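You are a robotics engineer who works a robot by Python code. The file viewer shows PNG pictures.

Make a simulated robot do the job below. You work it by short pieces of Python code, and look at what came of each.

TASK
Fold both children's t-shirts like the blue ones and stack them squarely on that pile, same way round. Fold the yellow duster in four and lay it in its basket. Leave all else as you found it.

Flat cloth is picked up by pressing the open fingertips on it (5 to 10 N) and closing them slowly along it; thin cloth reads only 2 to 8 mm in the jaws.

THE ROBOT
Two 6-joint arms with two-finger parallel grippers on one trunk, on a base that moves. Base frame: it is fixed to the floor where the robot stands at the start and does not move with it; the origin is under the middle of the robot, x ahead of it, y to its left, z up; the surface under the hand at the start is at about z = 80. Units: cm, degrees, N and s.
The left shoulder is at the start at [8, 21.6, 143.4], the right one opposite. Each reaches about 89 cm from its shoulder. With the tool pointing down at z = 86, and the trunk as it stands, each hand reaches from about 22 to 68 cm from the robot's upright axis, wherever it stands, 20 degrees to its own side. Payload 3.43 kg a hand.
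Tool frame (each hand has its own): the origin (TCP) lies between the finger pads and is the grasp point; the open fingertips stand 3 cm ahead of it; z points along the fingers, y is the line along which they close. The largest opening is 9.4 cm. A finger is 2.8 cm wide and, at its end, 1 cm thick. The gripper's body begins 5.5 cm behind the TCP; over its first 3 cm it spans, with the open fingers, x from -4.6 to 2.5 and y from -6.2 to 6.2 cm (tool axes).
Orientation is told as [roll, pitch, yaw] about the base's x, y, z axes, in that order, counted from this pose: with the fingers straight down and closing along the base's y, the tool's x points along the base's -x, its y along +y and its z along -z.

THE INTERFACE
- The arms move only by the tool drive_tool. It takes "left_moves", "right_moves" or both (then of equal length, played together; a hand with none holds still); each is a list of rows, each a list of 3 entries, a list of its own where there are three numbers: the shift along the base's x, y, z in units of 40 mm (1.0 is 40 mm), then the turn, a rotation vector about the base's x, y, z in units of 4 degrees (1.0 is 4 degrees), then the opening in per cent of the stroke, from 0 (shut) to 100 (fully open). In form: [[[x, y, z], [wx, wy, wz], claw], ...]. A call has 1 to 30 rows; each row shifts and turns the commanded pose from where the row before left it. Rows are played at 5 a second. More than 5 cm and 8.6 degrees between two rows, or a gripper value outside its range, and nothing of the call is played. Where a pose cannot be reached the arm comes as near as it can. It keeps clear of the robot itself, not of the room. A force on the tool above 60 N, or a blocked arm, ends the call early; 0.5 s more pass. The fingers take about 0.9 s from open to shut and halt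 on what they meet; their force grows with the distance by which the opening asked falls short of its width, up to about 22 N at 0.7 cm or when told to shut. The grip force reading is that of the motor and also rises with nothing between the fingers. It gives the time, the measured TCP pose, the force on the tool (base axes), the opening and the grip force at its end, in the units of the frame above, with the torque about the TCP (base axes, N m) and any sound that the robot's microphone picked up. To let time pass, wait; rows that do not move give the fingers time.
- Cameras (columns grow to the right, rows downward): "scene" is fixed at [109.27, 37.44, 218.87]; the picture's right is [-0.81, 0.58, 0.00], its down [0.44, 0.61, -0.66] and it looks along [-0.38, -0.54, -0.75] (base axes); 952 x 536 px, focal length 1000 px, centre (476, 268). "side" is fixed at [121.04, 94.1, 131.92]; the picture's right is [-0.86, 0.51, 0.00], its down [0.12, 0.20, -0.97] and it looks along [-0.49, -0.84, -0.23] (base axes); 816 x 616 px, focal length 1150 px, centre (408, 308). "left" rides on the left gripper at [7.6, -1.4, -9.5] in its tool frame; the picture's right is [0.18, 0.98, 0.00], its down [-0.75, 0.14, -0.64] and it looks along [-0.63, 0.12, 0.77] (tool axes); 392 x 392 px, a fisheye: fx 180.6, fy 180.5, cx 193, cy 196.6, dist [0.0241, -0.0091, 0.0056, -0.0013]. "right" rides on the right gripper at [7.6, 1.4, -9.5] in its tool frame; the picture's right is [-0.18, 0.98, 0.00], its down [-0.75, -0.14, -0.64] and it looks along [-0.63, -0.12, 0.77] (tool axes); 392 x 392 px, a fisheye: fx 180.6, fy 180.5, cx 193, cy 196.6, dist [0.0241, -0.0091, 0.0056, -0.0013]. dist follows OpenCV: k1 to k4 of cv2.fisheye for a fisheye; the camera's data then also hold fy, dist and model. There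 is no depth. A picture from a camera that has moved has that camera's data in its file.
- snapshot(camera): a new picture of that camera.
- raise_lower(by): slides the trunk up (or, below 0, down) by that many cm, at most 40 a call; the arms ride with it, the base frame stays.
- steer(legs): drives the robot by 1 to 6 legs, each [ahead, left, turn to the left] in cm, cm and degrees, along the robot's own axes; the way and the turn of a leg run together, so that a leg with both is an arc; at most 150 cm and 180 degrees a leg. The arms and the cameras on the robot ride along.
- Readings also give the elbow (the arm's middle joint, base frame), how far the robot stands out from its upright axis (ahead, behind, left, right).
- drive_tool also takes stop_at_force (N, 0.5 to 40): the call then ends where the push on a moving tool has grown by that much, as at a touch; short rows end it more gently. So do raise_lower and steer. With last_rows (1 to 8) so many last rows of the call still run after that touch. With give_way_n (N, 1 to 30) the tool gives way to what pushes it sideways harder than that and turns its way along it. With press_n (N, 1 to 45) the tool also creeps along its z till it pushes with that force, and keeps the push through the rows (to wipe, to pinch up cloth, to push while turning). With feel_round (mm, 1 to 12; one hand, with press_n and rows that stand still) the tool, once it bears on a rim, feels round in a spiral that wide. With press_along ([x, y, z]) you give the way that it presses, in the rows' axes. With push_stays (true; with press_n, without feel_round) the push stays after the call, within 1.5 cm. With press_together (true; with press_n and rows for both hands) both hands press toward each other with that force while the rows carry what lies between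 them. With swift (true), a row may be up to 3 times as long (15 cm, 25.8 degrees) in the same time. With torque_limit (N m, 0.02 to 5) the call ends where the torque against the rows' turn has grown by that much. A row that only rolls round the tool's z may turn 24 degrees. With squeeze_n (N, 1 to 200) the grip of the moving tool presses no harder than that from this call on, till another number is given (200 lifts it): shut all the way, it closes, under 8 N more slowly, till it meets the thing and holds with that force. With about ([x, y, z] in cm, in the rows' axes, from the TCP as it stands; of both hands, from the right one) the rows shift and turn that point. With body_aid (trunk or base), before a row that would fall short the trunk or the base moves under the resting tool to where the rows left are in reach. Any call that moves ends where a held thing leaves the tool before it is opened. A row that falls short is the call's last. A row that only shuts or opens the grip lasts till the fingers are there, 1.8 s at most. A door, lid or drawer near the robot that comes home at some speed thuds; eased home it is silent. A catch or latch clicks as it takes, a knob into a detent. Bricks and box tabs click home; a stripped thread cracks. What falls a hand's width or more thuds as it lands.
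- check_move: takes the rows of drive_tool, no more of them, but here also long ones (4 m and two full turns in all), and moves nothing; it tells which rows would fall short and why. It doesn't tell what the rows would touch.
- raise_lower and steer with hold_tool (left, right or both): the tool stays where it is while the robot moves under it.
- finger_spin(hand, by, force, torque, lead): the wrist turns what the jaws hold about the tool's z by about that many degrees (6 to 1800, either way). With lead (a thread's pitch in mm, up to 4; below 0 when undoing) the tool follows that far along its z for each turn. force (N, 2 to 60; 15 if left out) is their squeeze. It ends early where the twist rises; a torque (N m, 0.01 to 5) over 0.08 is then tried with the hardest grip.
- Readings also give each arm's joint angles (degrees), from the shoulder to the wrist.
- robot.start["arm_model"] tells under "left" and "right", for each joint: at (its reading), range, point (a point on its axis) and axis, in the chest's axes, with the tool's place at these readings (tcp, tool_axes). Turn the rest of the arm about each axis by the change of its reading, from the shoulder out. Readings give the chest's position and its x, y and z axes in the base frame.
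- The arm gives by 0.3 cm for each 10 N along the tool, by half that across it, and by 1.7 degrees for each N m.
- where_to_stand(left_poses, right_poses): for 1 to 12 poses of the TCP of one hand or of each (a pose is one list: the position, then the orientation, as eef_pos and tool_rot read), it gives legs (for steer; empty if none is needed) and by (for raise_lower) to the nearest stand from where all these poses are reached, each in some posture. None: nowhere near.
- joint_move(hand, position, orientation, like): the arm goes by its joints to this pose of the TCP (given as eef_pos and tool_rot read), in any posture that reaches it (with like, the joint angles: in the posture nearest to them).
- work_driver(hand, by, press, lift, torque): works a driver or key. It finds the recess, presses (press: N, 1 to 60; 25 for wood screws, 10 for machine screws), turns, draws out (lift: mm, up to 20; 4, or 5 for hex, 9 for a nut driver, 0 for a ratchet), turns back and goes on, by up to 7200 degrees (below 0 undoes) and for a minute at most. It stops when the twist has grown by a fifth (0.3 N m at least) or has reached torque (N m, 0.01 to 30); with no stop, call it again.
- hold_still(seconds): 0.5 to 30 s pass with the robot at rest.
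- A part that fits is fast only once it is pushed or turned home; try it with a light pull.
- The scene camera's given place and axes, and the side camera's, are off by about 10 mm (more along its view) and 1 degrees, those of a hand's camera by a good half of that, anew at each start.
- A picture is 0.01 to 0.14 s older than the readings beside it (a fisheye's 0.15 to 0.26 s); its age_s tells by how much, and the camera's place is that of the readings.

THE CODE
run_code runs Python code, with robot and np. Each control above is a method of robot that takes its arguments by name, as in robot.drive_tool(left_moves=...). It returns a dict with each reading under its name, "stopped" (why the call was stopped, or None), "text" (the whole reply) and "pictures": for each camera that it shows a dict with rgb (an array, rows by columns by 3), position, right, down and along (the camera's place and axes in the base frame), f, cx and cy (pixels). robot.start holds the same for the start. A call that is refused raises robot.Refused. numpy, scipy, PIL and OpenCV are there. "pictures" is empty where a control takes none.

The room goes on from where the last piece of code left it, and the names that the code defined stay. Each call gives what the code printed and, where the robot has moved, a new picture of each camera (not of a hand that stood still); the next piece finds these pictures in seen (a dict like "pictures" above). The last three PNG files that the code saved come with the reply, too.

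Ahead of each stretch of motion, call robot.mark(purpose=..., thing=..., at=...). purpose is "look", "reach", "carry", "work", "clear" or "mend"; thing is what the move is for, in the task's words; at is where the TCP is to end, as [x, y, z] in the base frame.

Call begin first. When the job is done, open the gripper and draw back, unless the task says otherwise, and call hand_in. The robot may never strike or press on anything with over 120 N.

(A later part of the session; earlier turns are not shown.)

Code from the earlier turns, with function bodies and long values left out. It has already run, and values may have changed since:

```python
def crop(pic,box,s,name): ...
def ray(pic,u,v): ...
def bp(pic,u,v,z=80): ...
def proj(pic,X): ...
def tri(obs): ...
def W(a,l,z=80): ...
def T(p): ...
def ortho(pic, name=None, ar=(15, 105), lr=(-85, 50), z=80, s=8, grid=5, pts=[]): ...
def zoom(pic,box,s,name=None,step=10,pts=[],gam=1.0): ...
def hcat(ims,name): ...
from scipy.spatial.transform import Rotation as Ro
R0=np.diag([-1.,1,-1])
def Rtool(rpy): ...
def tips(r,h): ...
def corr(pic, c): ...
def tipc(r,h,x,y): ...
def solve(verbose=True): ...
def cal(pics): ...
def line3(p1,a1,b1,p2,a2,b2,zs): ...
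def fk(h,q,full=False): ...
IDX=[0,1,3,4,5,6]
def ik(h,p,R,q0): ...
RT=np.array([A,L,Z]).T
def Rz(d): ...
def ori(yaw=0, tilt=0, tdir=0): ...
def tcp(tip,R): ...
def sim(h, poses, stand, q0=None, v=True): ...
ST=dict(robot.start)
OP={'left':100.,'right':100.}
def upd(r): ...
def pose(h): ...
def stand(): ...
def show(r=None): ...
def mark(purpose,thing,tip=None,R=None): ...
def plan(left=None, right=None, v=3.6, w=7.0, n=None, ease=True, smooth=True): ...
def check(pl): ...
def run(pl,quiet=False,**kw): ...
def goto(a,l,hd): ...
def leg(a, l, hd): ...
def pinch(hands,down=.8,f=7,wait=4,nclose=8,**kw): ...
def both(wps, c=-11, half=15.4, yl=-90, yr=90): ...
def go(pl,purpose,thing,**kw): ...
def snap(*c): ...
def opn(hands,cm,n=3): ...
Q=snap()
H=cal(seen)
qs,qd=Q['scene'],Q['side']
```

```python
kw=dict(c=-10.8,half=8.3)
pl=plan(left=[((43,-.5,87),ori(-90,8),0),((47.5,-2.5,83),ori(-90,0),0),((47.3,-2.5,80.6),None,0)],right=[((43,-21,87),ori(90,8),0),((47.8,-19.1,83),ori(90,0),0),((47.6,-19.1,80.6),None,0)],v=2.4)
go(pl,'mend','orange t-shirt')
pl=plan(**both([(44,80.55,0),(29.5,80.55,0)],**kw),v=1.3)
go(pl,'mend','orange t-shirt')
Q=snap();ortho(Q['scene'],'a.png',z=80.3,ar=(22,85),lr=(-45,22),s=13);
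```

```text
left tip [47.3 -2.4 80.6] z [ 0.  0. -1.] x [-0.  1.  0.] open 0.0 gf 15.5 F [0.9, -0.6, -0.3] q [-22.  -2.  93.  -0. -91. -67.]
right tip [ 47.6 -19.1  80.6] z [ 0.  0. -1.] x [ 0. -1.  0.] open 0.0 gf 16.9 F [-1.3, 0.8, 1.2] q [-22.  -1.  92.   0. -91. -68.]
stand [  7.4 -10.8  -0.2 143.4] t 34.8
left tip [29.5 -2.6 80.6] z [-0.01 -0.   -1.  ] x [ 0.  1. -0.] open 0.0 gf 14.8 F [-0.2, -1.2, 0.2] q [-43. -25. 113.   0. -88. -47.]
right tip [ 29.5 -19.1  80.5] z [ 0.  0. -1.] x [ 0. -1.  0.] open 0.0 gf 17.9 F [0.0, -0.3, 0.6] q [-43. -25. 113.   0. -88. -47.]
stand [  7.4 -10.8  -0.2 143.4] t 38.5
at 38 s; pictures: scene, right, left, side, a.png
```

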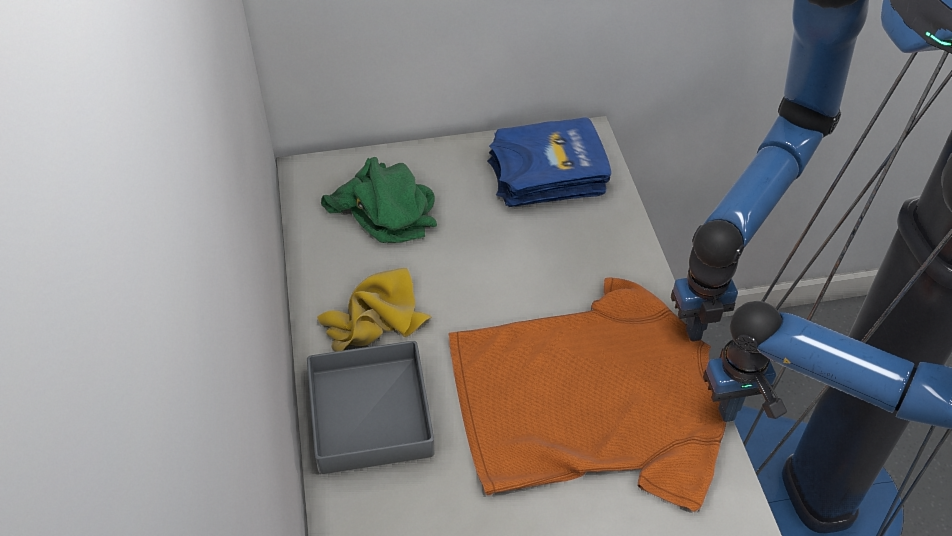

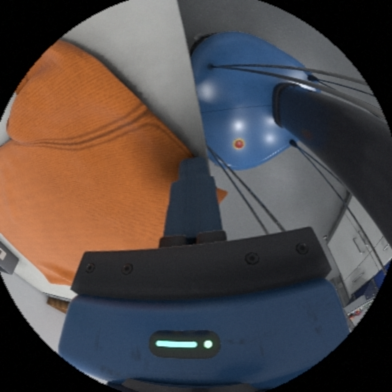

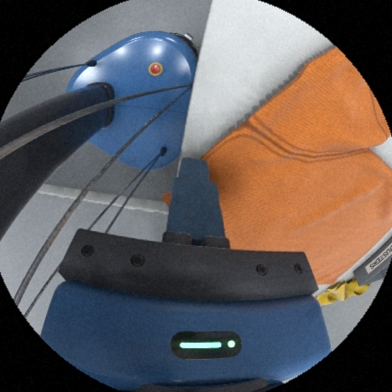

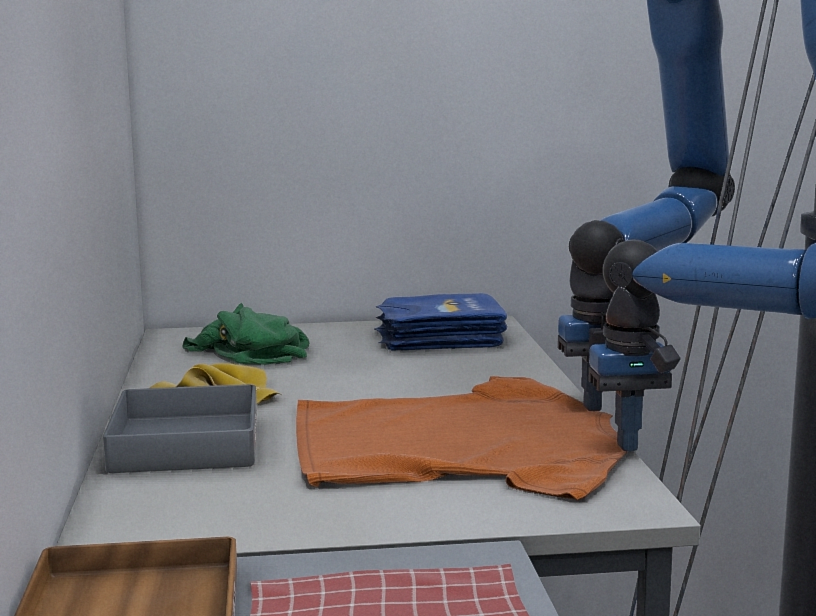

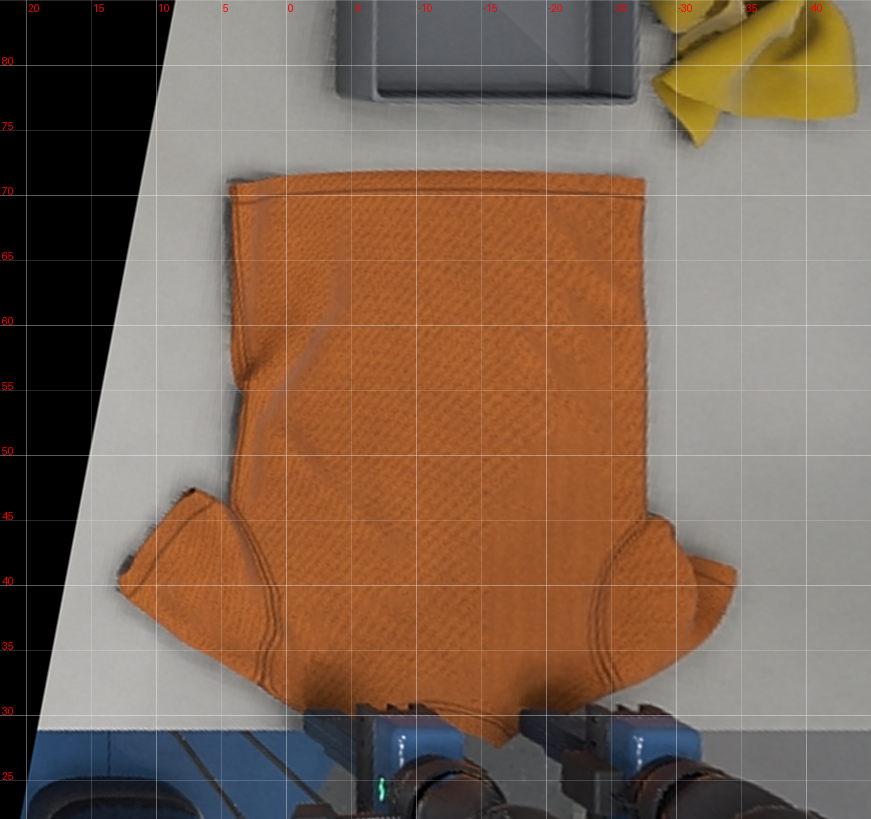

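```python
def segd(a,b,c,d):
    t=np.linspace(0,1,15)[:,None];p=a+(b-a)*t;q=c+(d-c)*t
    return np.linalg.norm(p[:,None]-q[None],axis=2).min()
def caps(pts,tip,R):
    cam=tip+R@np.array([7.6,0,-12.5]);b=tip-R[:,2]*11
    return [(pts[1],pts[3],5.),(pts[3],pts[5],4.),(pts[5],b,4.4),(b-R[:,1]*3.5-R[:,0],b+R[:,1]*3.5-R[:,0],3.8),(b,tip-R[:,2]*1.5,2.),(cam,cam,2.5)]
def clear(pl,st=None,v=True):
    st=st or stand();o={}
    N=len(next(iter(pl.values()))['tips'])
    for h in('left','right'):
        ps=list(zip(pl[h]['tips'],pl[h]['R'])) if h in pl else [pose(h)]*N
        o[h]=[(caps(x[2],*p),x[1],x[0]) for x,p in zip(sim(h,ps,st,ST[h+'_joint angles'],False),ps)]
    c=[min(segd(a[0],a[1],b[0],b[1])-a[2]-b[2] for a in l[0] for b in r[0]) for l,r in zip(o['left'],o['right'])]
    if v:
        print('clear',np.round(c).astype(int).tolist())
        for h in o:print(h,'err max %.1f'%max(x[1] for x in o[h]),'dq max',np.abs(np.diff([x[2] for x in o[h]],axis=0)).max(0)[IDX].round(0),'end q',o[h][-1][2][IDX].round())
    return min(c)
class fake:
    # plan from an assumed state, without moving
    def __init__(s,**k):s.k=k
    def __enter__(s):
        s.ST=dict(ST);s.OP=dict(OP)
        for h,(tip,R) in s.k.items():
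            ST[h+'_joint angles']=list(sim(h,[(tip,R)],stand(),ST[h+'_joint angles'],False)[0][0])
            ST[h+'_eef_pos']=list(RT@tcp(tip,R));ST[h+'_tool_rot']=list(Ro.from_matrix(RT@R@R0.T).as_euler('xyz',degrees=True))
    def __exit__(s,*a):ST.update(s.ST);OP.update(s.OP)
pl=plan(left=[((35,-1,86),ori(-70),1),((56,2,87),ori(-25),2.9),((68,1.8,83.5),ori(0),2.9),((69.3,1.8,81.8),ori(0),2.9)],
        right=[((31,-19,84),ori(72),1),((36,-11,85),ori(35,12,90),3),((40,4,84),ori(5,22,90),3),((40.5,9.5,82),ori(0),3)])
clear(pl);check(pl)
def arcs(far,near,fold,sg,n=6):
    # far/near: pinch tips; fold: l of the fold's outer edge; sg=+1 for the left side
    F=[];N=[]
    for i in range(1,n+1):
        th=np.pi*i/n;s=i/n
        for P_,p,hh in((F,far,1.0),(N,near,.72)):
            r=abs(p[1]-fold);r2=r-.6*s
            z=p[2]+(81.3-p[2])*s+hh*r*np.sin(th)
            P_.append(((p[0],fold+sg*r2*np.cos(th),z),ori(0,8*s,0) if P_ is F else ori(0,40*min(1,s*2),90*sg)))
    return F,N
with fake(left=((69.3,.6,80.3),ori(0)),right=((40.5,8.2,80.3),ori(0))):
    F,N=arcs((69.3,.6,80.3),(40.5,8.2,80.3),-2,1)
    clear(plan(left=F,right=N,v=2,w=5))
```

```text
clear [7, 7, 7, 7, 7, 8, 9, 10, 11, 12, 13, 12, 10, 8, 6, 5, 2, 1, 1, 2]
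left err max 0.0 dq max [ 4.  6. 10.  0.  5.  5.] end q [ -9.  37.  39.  -0. -76.   9.]
right err max 0.0 dq max [4. 6. 9. 6. 4. 9.] end q [-59.  23.  63.   0. -86.  59.]
19 rows: right hand would fall short: row 17, 18 (row 17: the arm would meet the other arm; short by 1.5 cm and 5.0 degrees; no clear posture reaches the last pose from here; it does with the base -7.1 cm ahead and 7.1 to the left; it does with the tool turned by [28.0, 11.0, 0.0] degrees about the base axes; with body_aid the robot looks for a place from which the rows are in reach)
clear [5, 4, 2, 1, 1, 3, 5, 8, 9, 10, 11, 12, 14, 15, 16, 16, 16]
left err max 0.0 dq max [1. 1. 4. 0. 2. 1.] end q [-16.  32.  46.  -2. -71.  17.]
right err max 0.0 dq max [5. 4. 7. 6. 2. 6.] end q [-13. -14.  96.  40. -76.   5.]
at 38 s; pictures: scene, side
```

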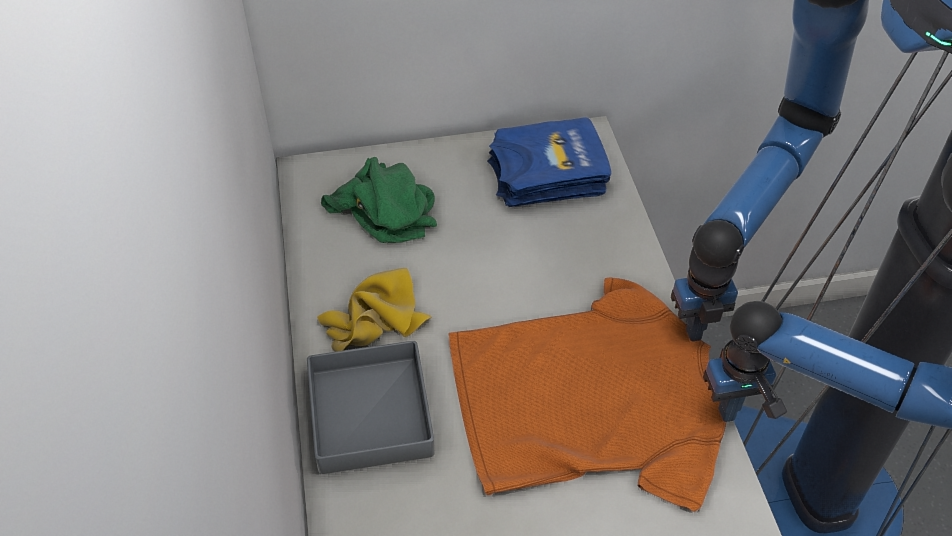

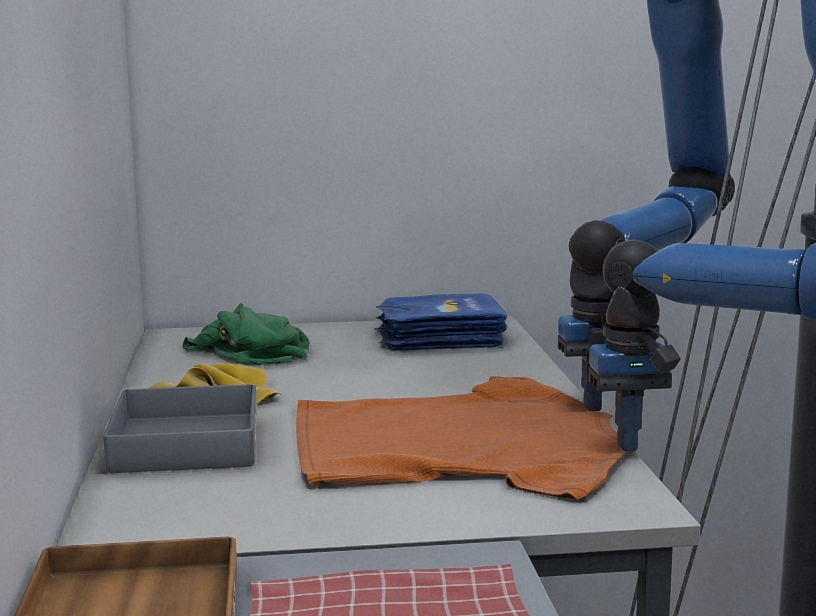

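```python
def cl1(lp,rp,st):
    a=sim('left',[lp],st,ST['left_joint angles'],False)[0];b=sim('right',[rp],st,[50,10,0,80,0,-90,-40],False)[0]
    return round(min(segd(x[0],x[1],y[0],y[1])-x[2]-y[2] for x in caps(a[2],*lp) for y in caps(b[2],*rp)),1),round(a[1],1),round(b[1],1),a[0][3].round()
s0=stand()
for tl in (0,10,20,30):
    print(tl,[cl1(((69.4,1.8,z),ori(0)),((40.5,9.5,z2),ori(0,tl)),s0) for z,z2 in((80.3,80.3),(80.5,81.5),(81.8,81.8))])
for st in [(7.4,-10.8,25,140),(7.4,-10.8,20,136),(9,-16,30,140),(9,-10.8,15,136)]:
    print(st,cl1(((40.5,9.5,80.3),ori(0)),((69.4,1.8,80.3),ori(0)),st),[cl1(((40.5,-2,88),R),((69.4,-2,83),ori(0)),st) for R in(ori(0,20),)],[cl1(((40.5,-12,81),R),((69.4,-5,81),ori(0)),st) for R in(ori(0),ori(0,35),ori(0,45))])
```

```text
0 [(np.float64(4.4), np.float64(0.0), np.float64(0.0), np.float64(31.0)), (np.float64(3.2), np.float64(0.0), np.float64(0.0), np.float64(32.0)), (np.float64(1.9), np.float64(0.0), np.float64(0.0), np.float64(38.0))]
10 [(np.float64(6.1), np.float64(0.0), np.float64(0.0), np.float64(31.0)), (np.float64(4.8), np.float64(0.0), np.float64(0.0), np.float64(32.0)), (np.float64(3.3), np.float64(0.0), np.float64(0.0), np.float64(38.0))]
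20 [(np.float64(8.7), np.float64(0.0), np.float64(0.0), np.float64(31.0)), (np.float64(7.4), np.float64(0.0), np.float64(0.0), np.float64(32.0)), (np.float64(5.8), np.float64(0.0), np.float64(0.0), np.float64(38.0))]
30 [(np.float64(12.1), np.float64(0.0), np.float64(0.0), np.float64(31.0)), (np.float64(10.9), np.float64(0.0), np.float64(0.0), np.float64(32.0)), (np.float64(9.3), np.float64(0.0), np.float64(0.0), np.float64(38.0))]
(7.4, -10.8, 25, 140) (np.float64(14.1), np.float64(0.0), np.float64(0.0), np.float64(98.0)) [(np.float64(7.8), np.float64(0.0), np.float64(0.0), np.float64(116.0))] [(np.float64(-1.3), np.float64(0.0), np.float64(0.0), np.float64(85.0)), (np.float64(8.3), np.float64(0.0), np.float64(0.0), np.float64(96.0)), (np.float64(11.7), np.float64(0.0), np.float64(0.0), np.float64(93.0))]
(7.4, -10.8, 20, 136) (np.float64(13.9), np.float64(0.0), np.float64(0.0), np.float64(108.0)) [(np.float64(6.4), np.float64(0.0), np.float64(0.0), np.float64(124.0))] [(np.float64(-2.1), np.float64(0.0), np.float64(0.0), np.float64(95.0)), (np.float64(6.8), np.float64(0.0), np.float64(0.0), np.float64(105.0)), (np.float64(9.7), np.float64(0.0), np.float64(0.0), np.float64(103.0))]
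(9, -16, 30, 140) (np.float64(14.5), np.float64(0.0), np.float64(0.0), np.float64(97.0)) [(np.float64(9.8), np.float64(0.0), np.float64(0.0), np.float64(118.0))] [(np.float64(0.9), np.float64(0.0), np.float64(0.0), np.float64(90.0)), (np.float64(10.1), np.float64(0.0), np.float64(0.0), np.float64(101.0)), (np.float64(12.9), np.float64(0.0), np.float64(0.0), np.float64(99.0))]
(9, -10.8, 15, 136) (np.float64(14.3), np.float64(0.0), np.float64(0.0), np.float64(113.0)) [(np.float64(7.1), np.float64(0.0), np.float64(0.0), np.float64(129.0))] [(np.float64(-1.4), np.float64(0.0), np.float64(0.0), np.float64(100.0)), (np.float64(7.5), np.float64(0.0), np.float64(0.0), np.float64(108.0)), (np.float64(10.3), np.float64(0.0), np.float64(0.0), np.float64(106.0))]
at 38 s; pictures: none, as the robot has not moved
```

```python
pl=plan(left=[((35,-1,86),ori(-70),1),((56,2,87),ori(-25),2.9),((68,1.8,83.5),ori(0),2.9),((69.3,1.8,81.6),ori(0),2.9)],
        right=[((32,-19,84),ori(72,3),1),((37,-11,85),ori(35,15,25),3),((41,4,84),ori(5,23,20),3),((41.7,9.3,82.4),ori(0,20),3)])
clear(pl);go(pl,'reach','orange t-shirt');
```

```text
clear [7, 7, 7, 7, 7, 8, 9, 10, 11, 13, 12, 11, 8, 5, 3, 2, 3, 5]
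left err max 0.0 dq max [ 4.  5. 10.  0.  5.  6.] end q [ -9.  37.  38.  -0. -75.   9.]
right err max 0.0 dq max [ 3.  7. 11.  2.  2. 10.] end q [-66.  17.  70. -19. -79.  68.]
NOT RUN right hand would fall short: row 14, 15, 16, 17 (row 14: the arm would meet the robot's body; short by 1.3 cm and 2.0 degrees; no clear posture reaches the last pose from here; it does with the base -7.1 cm ahead and 7.1 to the left and the trunk moved by -15.0; with body_aid the robot looks for a place from which the rows are in reach)
Traceback (most recent call last):
  File "code23", line 4, in <module>
    clear(pl);go(pl,'reach','orange t-shirt');
              ~~^^^^^^^^^^^^^^^^^^^^^^^^^^^^^
  File "code14", line 6, in go
    if not t['text'].startswith('every row is in reach'): print('NOT RUN',t['text']);raise SystemError('unreachable')
                                                                                     ^^^^^^^^^^^^^^^^^^^^^^^^^^^^^^^^
SystemError: unreachable
at 38 s; pictures: scene, side
```

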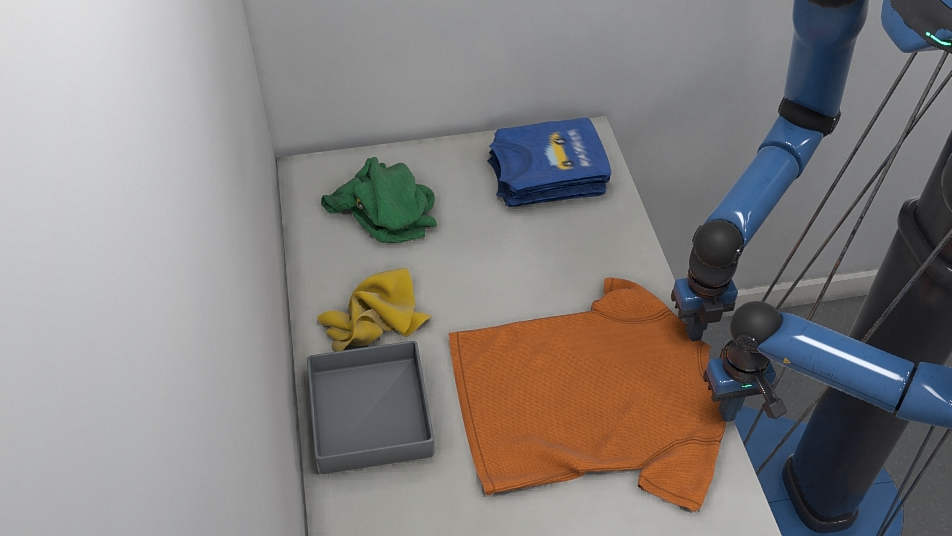

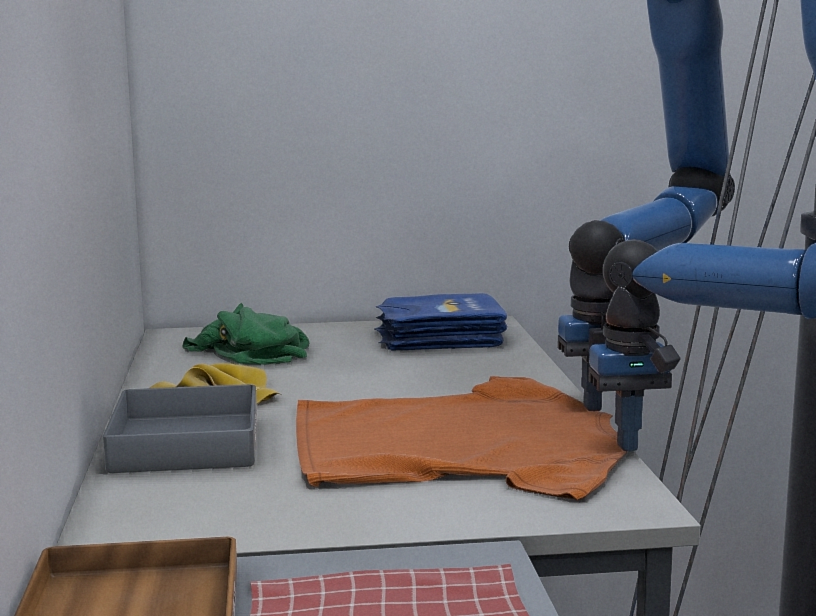

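```python
for cz,ft in((136,25),(133,20),(130,15)):
    st=(7.4,-10.8,-.2,cz)
    print(cz,ft,cl1(((40.5,9.5,80.3),ori(0)),((70.3,1.8,80.7),ori(0,ft)),st),cl1(((40.5,-2,88),ori(0,10,-30)),((70.3,-2,83),ori(0,ft)),st))
    for R in(ori(0),ori(0,25,-45),ori(0,30,-30),ori(0,35,-45)):
        print('   ',cl1(((40.5,-12,81.3),R),((70.3,-5,81.5),ori(0,ft)),st),cl1(((40.5,-17,81.3),R),((70.3,-9,81.5),ori(0,ft)),st),sim('left',[((40.5,-17,81.3),R)],st,ST['left_joint angles'],False)[0][0][IDX].round())
```

```text
136 25 (np.float64(9.8), np.float64(0.0), np.float64(0.0), np.float64(120.0)) (np.float64(3.8), np.float64(0.0), np.float64(0.0), np.float64(132.0))
    (np.float64(-4.1), np.float64(0.0), np.float64(0.0), np.float64(108.0)) (np.float64(-6.2), np.float64(0.0), np.float64(0.0), np.float64(102.0)) [ -48.    3.  102.    0. -105.   48.]
    (np.float64(5.4), np.float64(0.0), np.float64(0.0), np.float64(119.0)) (np.float64(2.9), np.float64(0.0), np.float64(0.0), np.float64(114.0)) [-49. -13. 114.  -2. -77.  49.]
    (np.float64(6.4), np.float64(0.0), np.float64(0.0), np.float64(119.0)) (np.float64(3.6), np.float64(0.0), np.float64(0.0), np.float64(114.0)) [-56. -14. 114. -13. -73.  57.]
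    (np.float64(7.3), np.float64(0.0), np.float64(0.0), np.float64(119.0)) (np.float64(5.4), np.float64(0.0), np.float64(0.0), np.float64(115.0)) [-49. -19. 115.  -3. -62.  50.]
133 20 (np.float64(10.7), np.float64(0.0), np.float64(0.0), np.float64(124.0)) (np.float64(4.0), np.float64(0.0), np.float64(0.0), np.float64(136.0))
    (np.float64(-3.5), np.float64(0.0), np.float64(0.0), np.float64(113.0)) (np.float64(-5.8), np.float64(0.0), np.float64(0.0), np.float64(106.0)) [ -48.    4.  106.    0. -111.   48.]
    (np.float64(5.3), np.float64(0.0), np.float64(0.0), np.float64(124.0)) (np.float64(2.7), np.float64(0.0), np.float64(0.0), np.float64(119.0)) [-49. -12. 119.  -2. -82.  49.]
    (np.float64(5.9), np.float64(0.0), np.float64(0.0), np.float64(124.0)) (np.float64(2.8), np.float64(0.0), np.float64(0.0), np.float64(119.0)) [-56. -14. 119. -13. -78.  55.]
    (np.float64(6.7), np.float64(0.0), np.float64(0.0), np.float64(125.0)) (np.float64(4.4), np.float64(0.0), np.float64(0.0), np.float64(121.0)) [-49. -18. 121.  -3. -67.  50.]
130 15 (np.float64(11.6), np.float64(0.0), np.float64(0.0), np.float64(129.0)) (np.float64(4.2), np.float64(1.5), np.float64(0.0), np.float64(140.0))
    (np.float64(-2.6), np.float64(0.7), np.float64(0.0), np.float64(116.0)) (np.float64(-5.3), np.float64(0.3), np.float64(0.0), np.float64(110.0)) [ -48.    5.  110.    0. -115.   48.]
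    (np.float64(4.6), np.float64(0.0), np.float64(0.0), np.float64(129.0)) (np.float64(1.9), np.float64(0.0), np.float64(0.0), np.float64(124.0)) [-49. -11. 124.  -2. -88.  49.]
    (np.float64(4.5), np.float64(0.0), np.float64(0.0), np.float64(129.0)) (np.float64(1.7), np.float64(0.0), np.float64(0.0), np.float64(124.0)) [-56. -13. 124. -13. -83.  54.]
    (np.float64(5.7), np.float64(0.0), np.float64(0.0), np.float64(130.0)) (np.float64(2.8), np.float64(0.0), np.float64(0.0), np.float64(125.0)) [-49. -18. 125.  -3. -73.  50.]
at 38 s; pictures: none, as the robot has not moved
```

```python
lw=[((35,-1,86),ori(-70),1),((57,2,88),ori(-25),2.9),((70.5,1.8,85),ori(0),2.9),((71.2,1.8,83),ori(0),2.9),((70.6,1.8,81.8),ori(0),2.9)]
rw=[((31,-19,84),ori(72),1),((36,-13,85),ori(35,10,80),3),((40,0,84),ori(5,18,80),3),((40.5,7,83),ori(0,12,90),3),((40.5,9.3,82),ori(0),3)]
pl=plan(left=lw,right=rw);clear(pl);check(pl)
F,N=arcs((69.6,.6,80.3),(40.5,8.2,80.3),-2,1)
F=[(np.array(f[0])+[.4*np.sin(np.pi*(i+1)/6),0,0],ori(0,3*(i+1)/6)) for i,f in enumerate(F)]
pl2=plan(left=lw+[((69.6,1.8,80.3),ori(0)),((69.6,.6,80.3),ori(0))]+F,right=rw+[((40.5,9.3,80.3),ori(0)),((40.5,8.2,80.3),ori(0))]+N,v=4.5,w=8.4,ease=False)
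clear(pl2);check(pl2)
```

```text
clear [7, 7, 7, 7, 7, 8, 9, 11, 12, 14, 15, 14, 12, 10, 9, 7, 5, 4, 4, 4]
left err max 0.0 dq max [ 4.  7. 12.  0.  6.  6.] end q [ -9.  42.  29.  -0. -71.   9.]
right err max 0.0 dq max [4. 7. 9. 3. 3. 9.] end q [-59.  22.  64.   0. -86.  59.]
19 rows: right hand would fall short: row 18, 19 (row 18: the arm would meet the robot's body; short by 0.7 cm and 3.0 degrees; no clear posture reaches the last pose from here; it does with the base -7.1 cm ahead and 7.1 to the left; it does with the tool turned by [28.0, 11.0, 0.0] degrees about the base axes; with body_aid the robot looks for a place from which the rows are in reach)
clear [7, 7, 7, 7, 9, 10, 12, 14, 14, 13, 11, 9, 6, 5, 4, 5, 4, 2, 4, 9, 11, 14, 17, 17]
left err max 0.0 dq max [ 5.  8. 14.  0.  7.  7.] end q [-15.  39.  34.  -1. -70.  16.]
right err max 0.0 dq max [ 9.  9. 13. 10.  4. 11.] end q [-13. -14.  96.  40. -76.   5.]
23 rows: right hand would fall short: row 14, 15 (row 14: the arm would meet the robot's body; short by 0.3 cm and 1.0 degrees; another posture of the arm reaches the last pose; with body_aid the robot looks for a place from which the rows are in reach)
at 38 s; pictures: scene, side
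```

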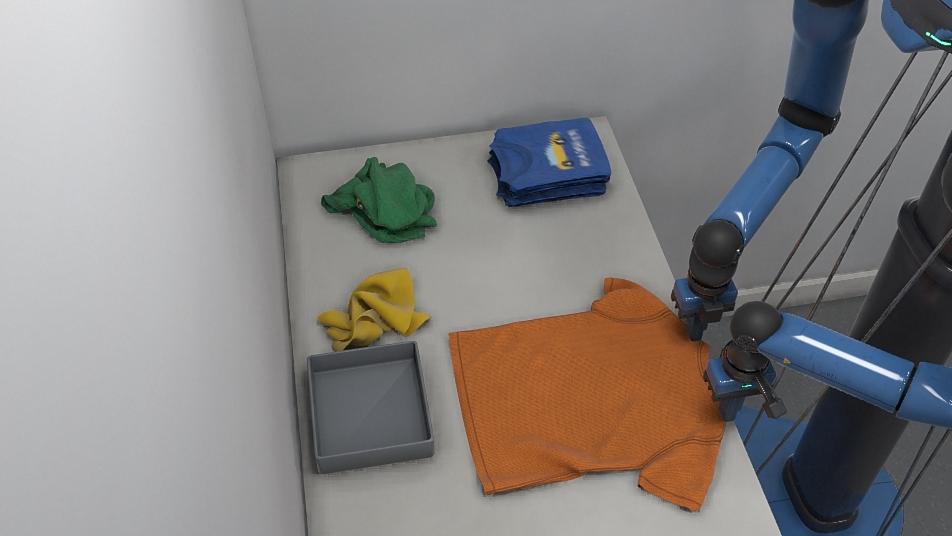

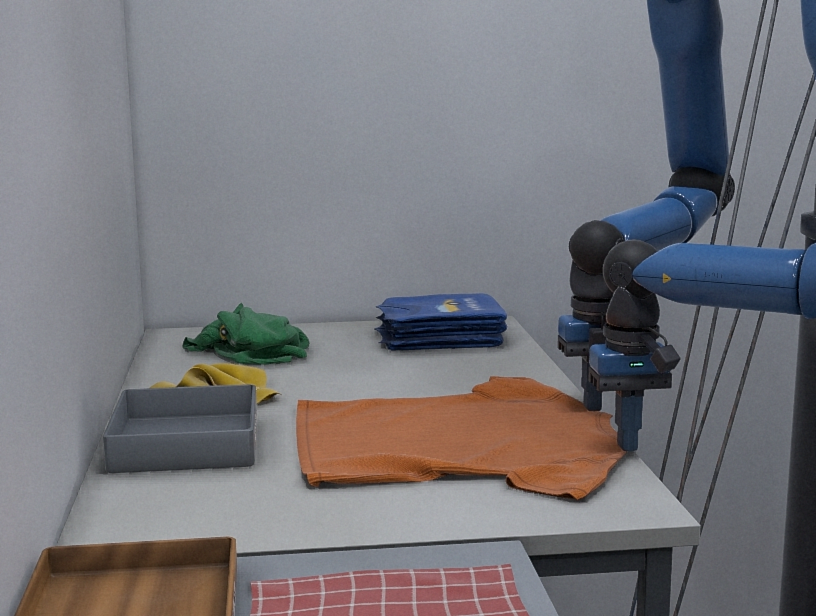

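```python
rw=[((31,-19,84),ori(72),1),((37,-13,85),ori(35,10,80),3),((41.5,0,84),ori(5,18,85),3),((42.2,6.5,83),ori(0,12,90),3),((42.2,8.7,82),ori(0,2,90),3)]
F,N=arcs((69.6,.6,80.3),(42.2,7.4,80.3),-2,1)
F=[(np.array(f[0])+[.4*np.sin(np.pi*(i+1)/6),0,0],ori(0,3*(i+1)/6)) for i,f in enumerate(F)]
pl2=plan(left=lw+[((69.6,1.8,80.3),ori(0)),((69.6,.6,80.3),ori(0))]+F,right=rw+[((42.2,8.7,80.3),None),((42.2,7.4,80.3),None)]+N,v=4.5,w=8.4,ease=False)
check(pl2)
pl=plan(left=lw,right=rw);clear(pl);go(pl,'reach','orange t-shirt');
```

```text
23 rows: every row is in reach
clear [7, 7, 7, 7, 7, 8, 9, 10, 12, 13, 15, 14, 13, 11, 9, 8, 5, 4, 4, 4]
left err max 0.0 dq max [ 4.  7. 12.  0.  6.  5.] end q [ -9.  42.  29.  -0. -71.   9.]
right err max 0.0 dq max [4. 7. 9. 4. 3. 9.] end q [-56.  22.  65.   1. -85.  56.]
left tip [70.6  1.8 81.8] z [-0. -0. -1.] x [-1. -0.  0.] open 2.79 gf 0.1 F [0.5, 0.3, 1.4] q [ -9.  42.  30.   0. -72.   9.]
right tip [42.3  8.7 82. ] z [ 0.    0.03 -1.  ] x [-1.  0.  0.] open 2.88 gf 0.1 F [-1.1, 0.2, 0.5] q [-56.  22.  64.   1. -85.  56.]
stand [  7.4 -10.8  -0.2 143.4] t 42.9
at 43 s; pictures: scene, right, left, side
```

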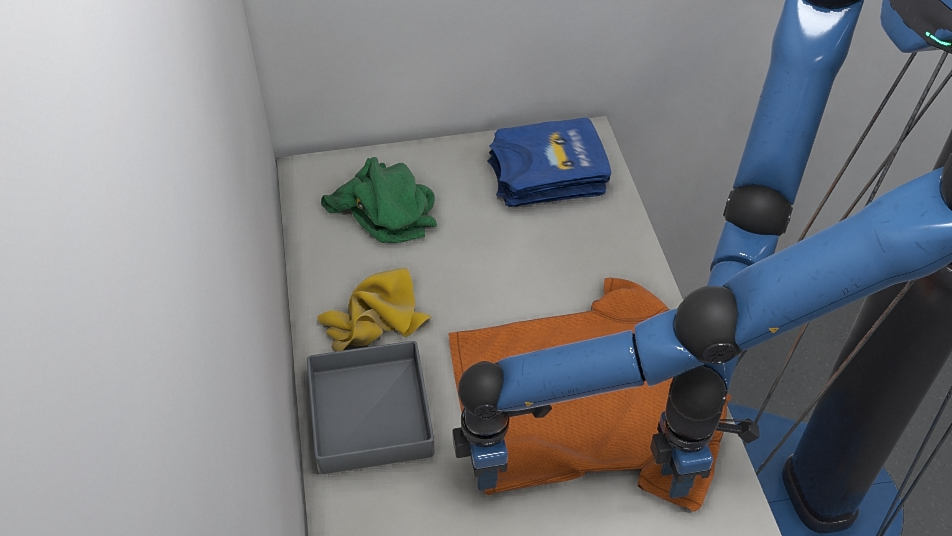

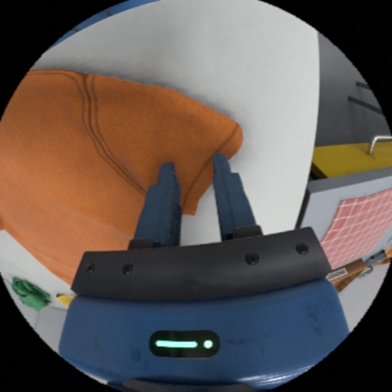

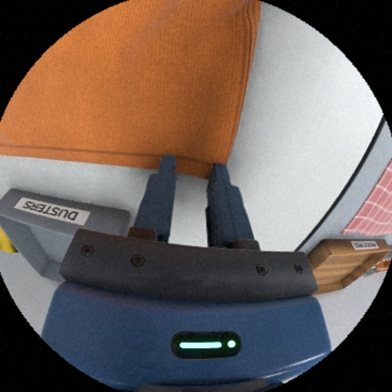

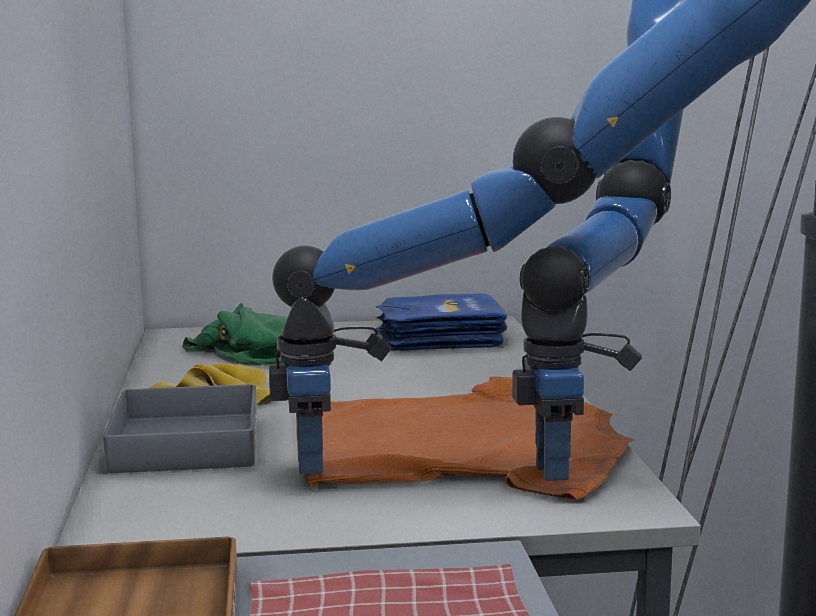

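```python
def pinch(spec,f=7,wait=3,thing='t-shirt',**kw):
    # spec: hand -> (shift to the touch, shift while closing), table axes, cm
    n=int(max(OP[h] for h in spec)/100*9.4/.47);mv={}
    for h,(d,c) in spec.items():
        o=OP[h];d=RT@np.array(d,float)/4;c=RT@np.array(c,float)/4;Z3=[0,0,0]
        rows=[[list(map(float,d/2)),Z3,o]]*2+[[Z3,Z3,o]]*wait+[[list(map(float,c/(n-1))) if i<n-1 else Z3,Z3,float(o*(1-(i+1)/n))] for i in range(n)]+[[Z3,Z3,0.]]*2
        mv[h+'_moves']=rows;OP[h]=0.
    h=next(iter(spec));p,R=pose(h);mark('reach',thing,p+spec[h][0]+np.array(spec[h][1]),R)
    r=upd(robot.drive_tool(**mv,press_n=f,**kw));show(r);return r
pinch({'left':((-1,0,-1.2),(0,-1.2,0)),'right':((-.3,0,-1.3),(0,-1.2,0))},thing='orange t-shirt');
```

```text
left tip [69.6  0.7 80.3] z [-0.    0.01 -1.  ] x [-1. -0.  0.] open 0.25 gf 6.4 F [1.0, 2.1, 7.0] q [-10.  43.  25.  -0. -68.  11.]
right tip [41.9  7.7 80.3] z [ 0.    0.04 -1.  ] x [-1.  0. -0.] open 0.22 gf 22.7 F [0.9, 2.5, 7.2] q [-56.  20.  64.   1. -82.  56.]
stand [  7.3 -10.8  -0.2 143.4] t 50.5
at 51 s; pictures: scene, right, left, side
```

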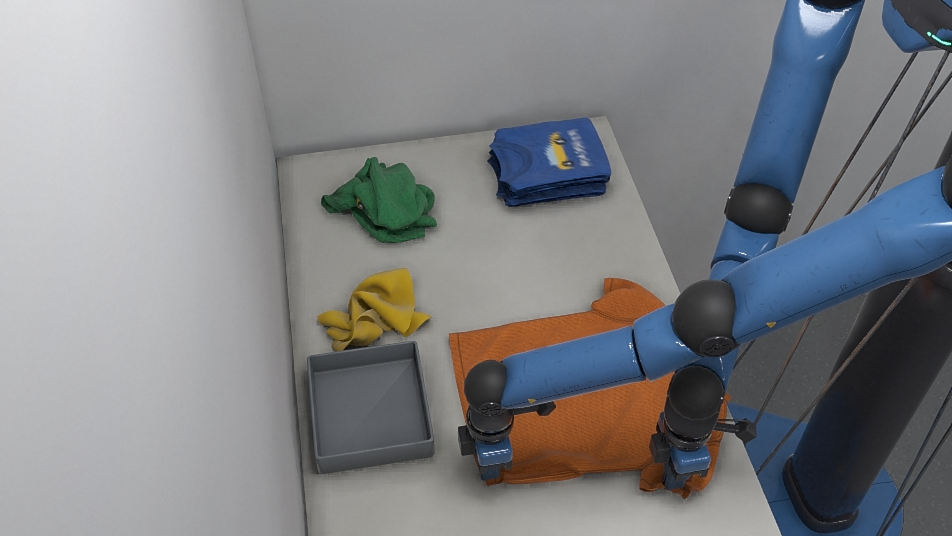

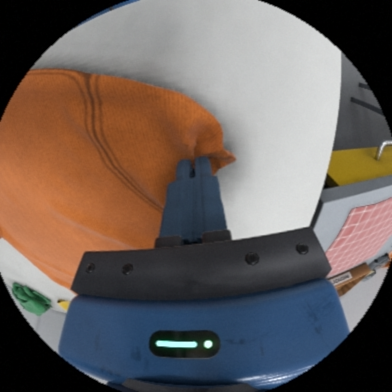

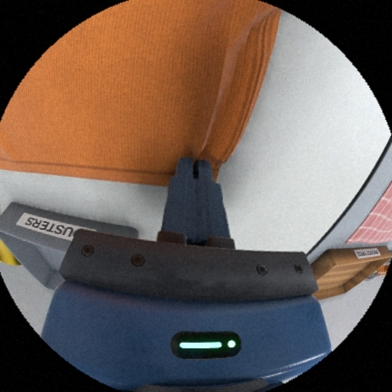

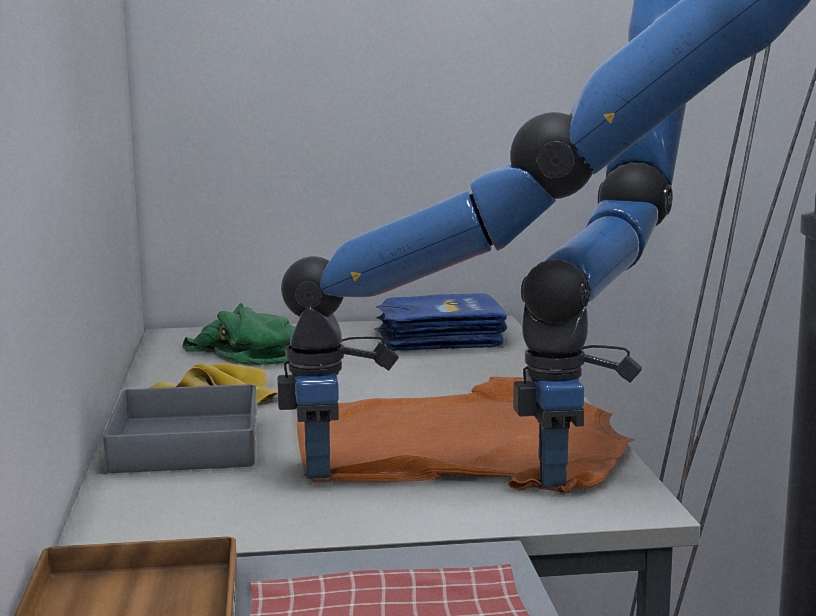

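```python
F,N=arcs((69.6,.6,80.3),(41.9,7.5,80.3),-2,1)
F=[(np.array(f[0])+[.4*np.sin(np.pi*(i+1)/6),-.5*(i+1)/6,.3*(i+1)/6],ori(0,3*(i+1)/6)) for i,f in enumerate(F)]
N=[(np.array(f[0])+[0,0,.5*(i+1)/6],f[1]) for i,f in enumerate(N)]
pl=plan(left=F,right=N,v=2,w=5);clear(pl);go(pl,'work','orange t-shirt')
Q=snap();ortho(Q['scene'],'a.png',z=80.6,ar=(22,85),lr=(-45,22),s=13);
```

```text
clear [6, 4, 3, 2, 3, 4, 6, 9, 10, 11, 12, 13, 14, 15, 15, 15, 15]
left err max 0.0 dq max [1. 1. 4. 0. 2. 1.] end q [-16.  39.  34.  -1. -70.  16.]
right err max 0.0 dq max [5. 4. 7. 5. 2. 6.] end q [-14. -12.  95.  40. -76.   6.]
left tip [69.5 -4.6 81.3] z [ 0.05 -0.01 -1.  ] x [-1.   -0.   -0.05] open 0.25 gf 5.4 F [2.1, 0.6, 1.2] q [-16.  39.  34.  -0. -70.  16.]
right tip [ 41.9 -11.1  81.6] z [-0.    0.64 -0.77] x [-1. -0.  0.] open 0.19 gf 21.5 F [-2.1, 0.5, 1.7] q [-13. -12.  95.  40. -76.   6.]
stand [  7.4 -10.8  -0.2 143.4] t 54.2
at 54 s; pictures: scene, right, left, side, a.png
```

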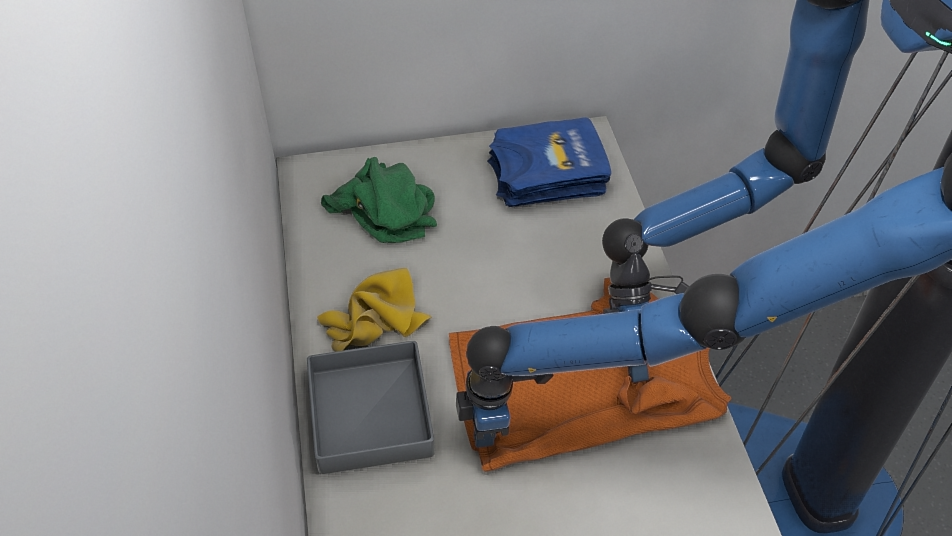

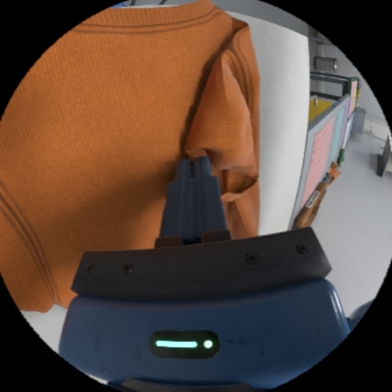

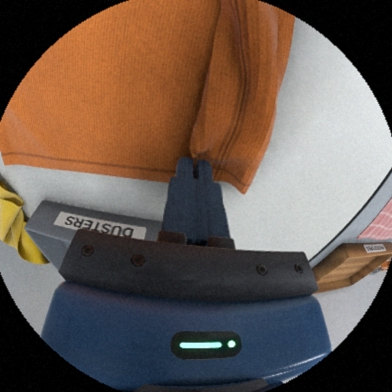

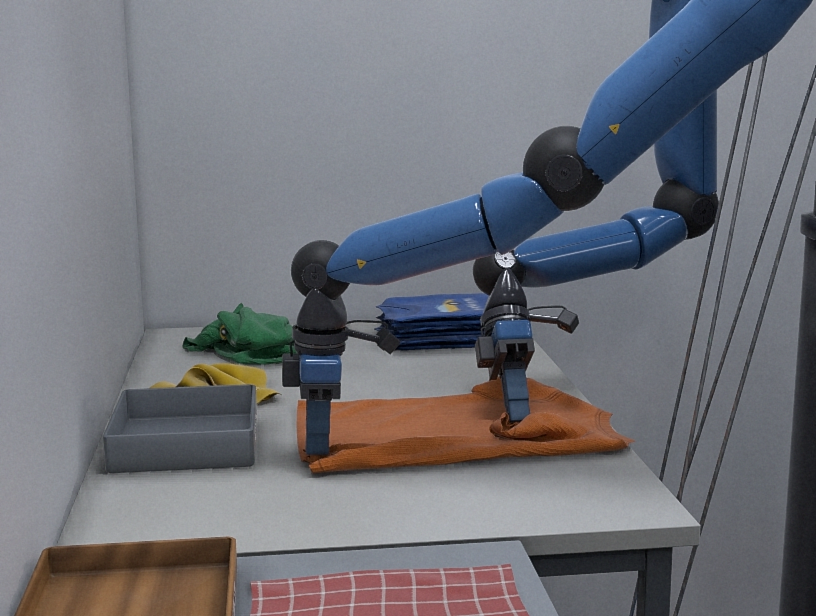

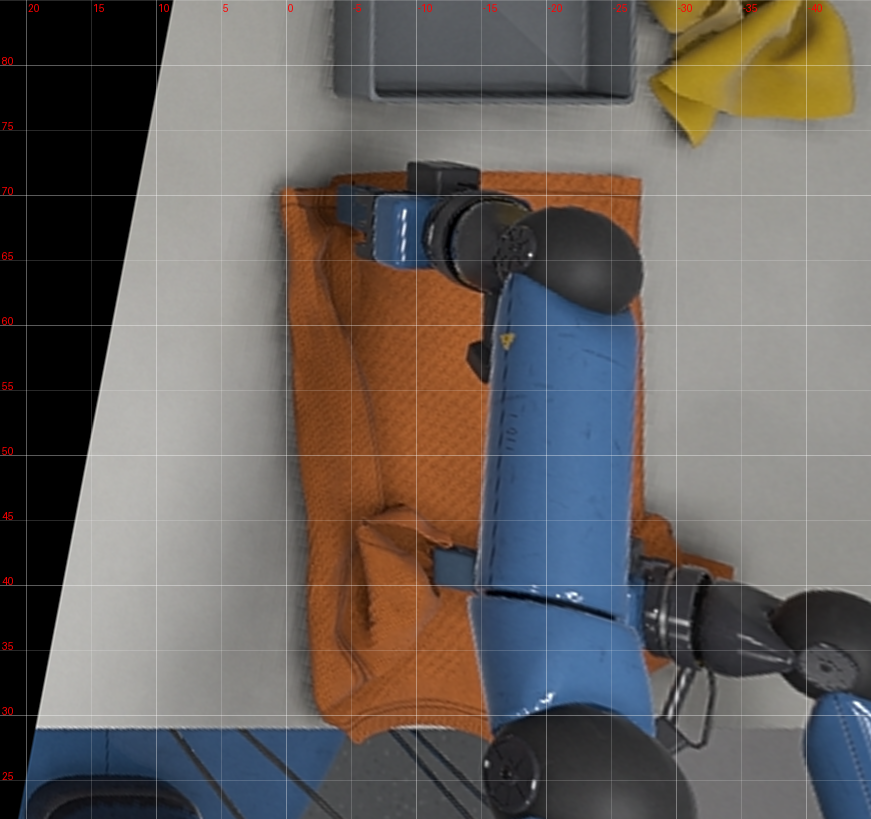

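```python
zoom(Q['side'],(285,380,645,490),3.6,'a.png',step=20,gam=.8)
zoom(Q['scene'],(460,350,740,485),4.5,'b.png',step=20,gam=.8)
hcat([zoom(seen['left'],(150,0,310,220),4,step=20),zoom(seen['right'],(150,0,290,255),4,step=20)],'c.png')
```

```text
at 54 s; pictures: a.png, b.png, c.png
```

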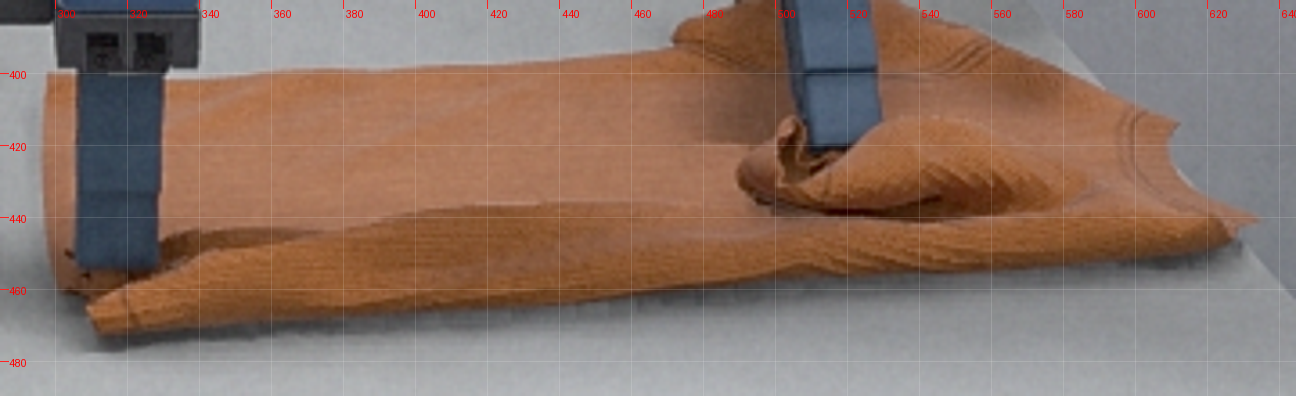

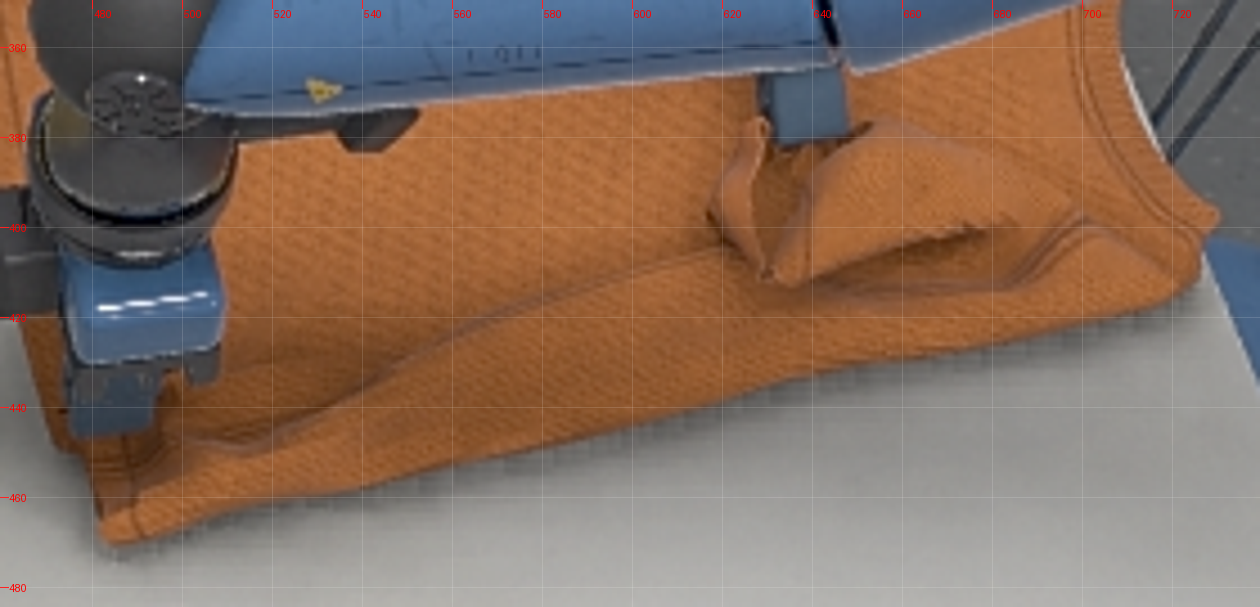

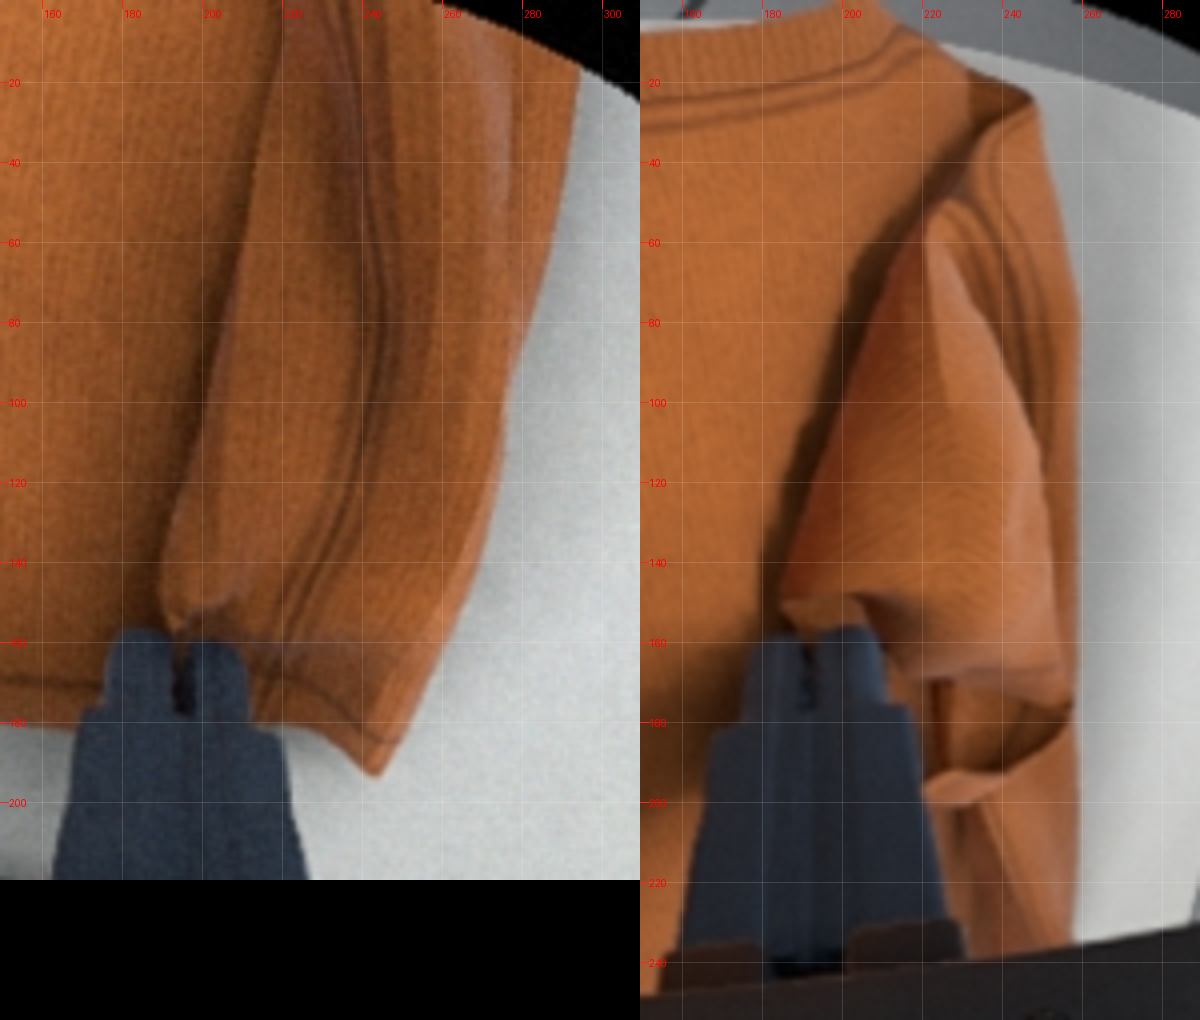

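```python
pl=plan(left=[((69.8,-7,82.1),ori(0,6)),((70,-9.3,81.6),ori(0,9))],right=[((42,-11.9,82),None),((42,-12.7,81.8),None)],v=1.3,w=5);go(pl,'work','orange t-shirt')
Q=snap();ortho(Q['scene'],'a.png',z=80.6,ar=(22,85),lr=(-45,22),s=13);
```

```text
left tip [70.1 -9.3 81.6] z [ 0.16 -0.   -0.99] x [-0.99  0.   -0.16] open 0.25 gf 5.3 F [0.6, 1.9, -0.1] q [-21.  38.  36.  -4. -66.  23.]
right tip [ 42.  -12.6  81.8] z [-0.    0.64 -0.77] x [-1. -0.  0.] open 0.19 gf 22.0 F [-1.4, 1.8, 3.0] q [-10. -12.  96.  40. -79.   4.]
stand [  7.4 -10.8  -0.2 143.4] t 56.2
at 56 s; pictures: scene, right, left, side, a.png
```

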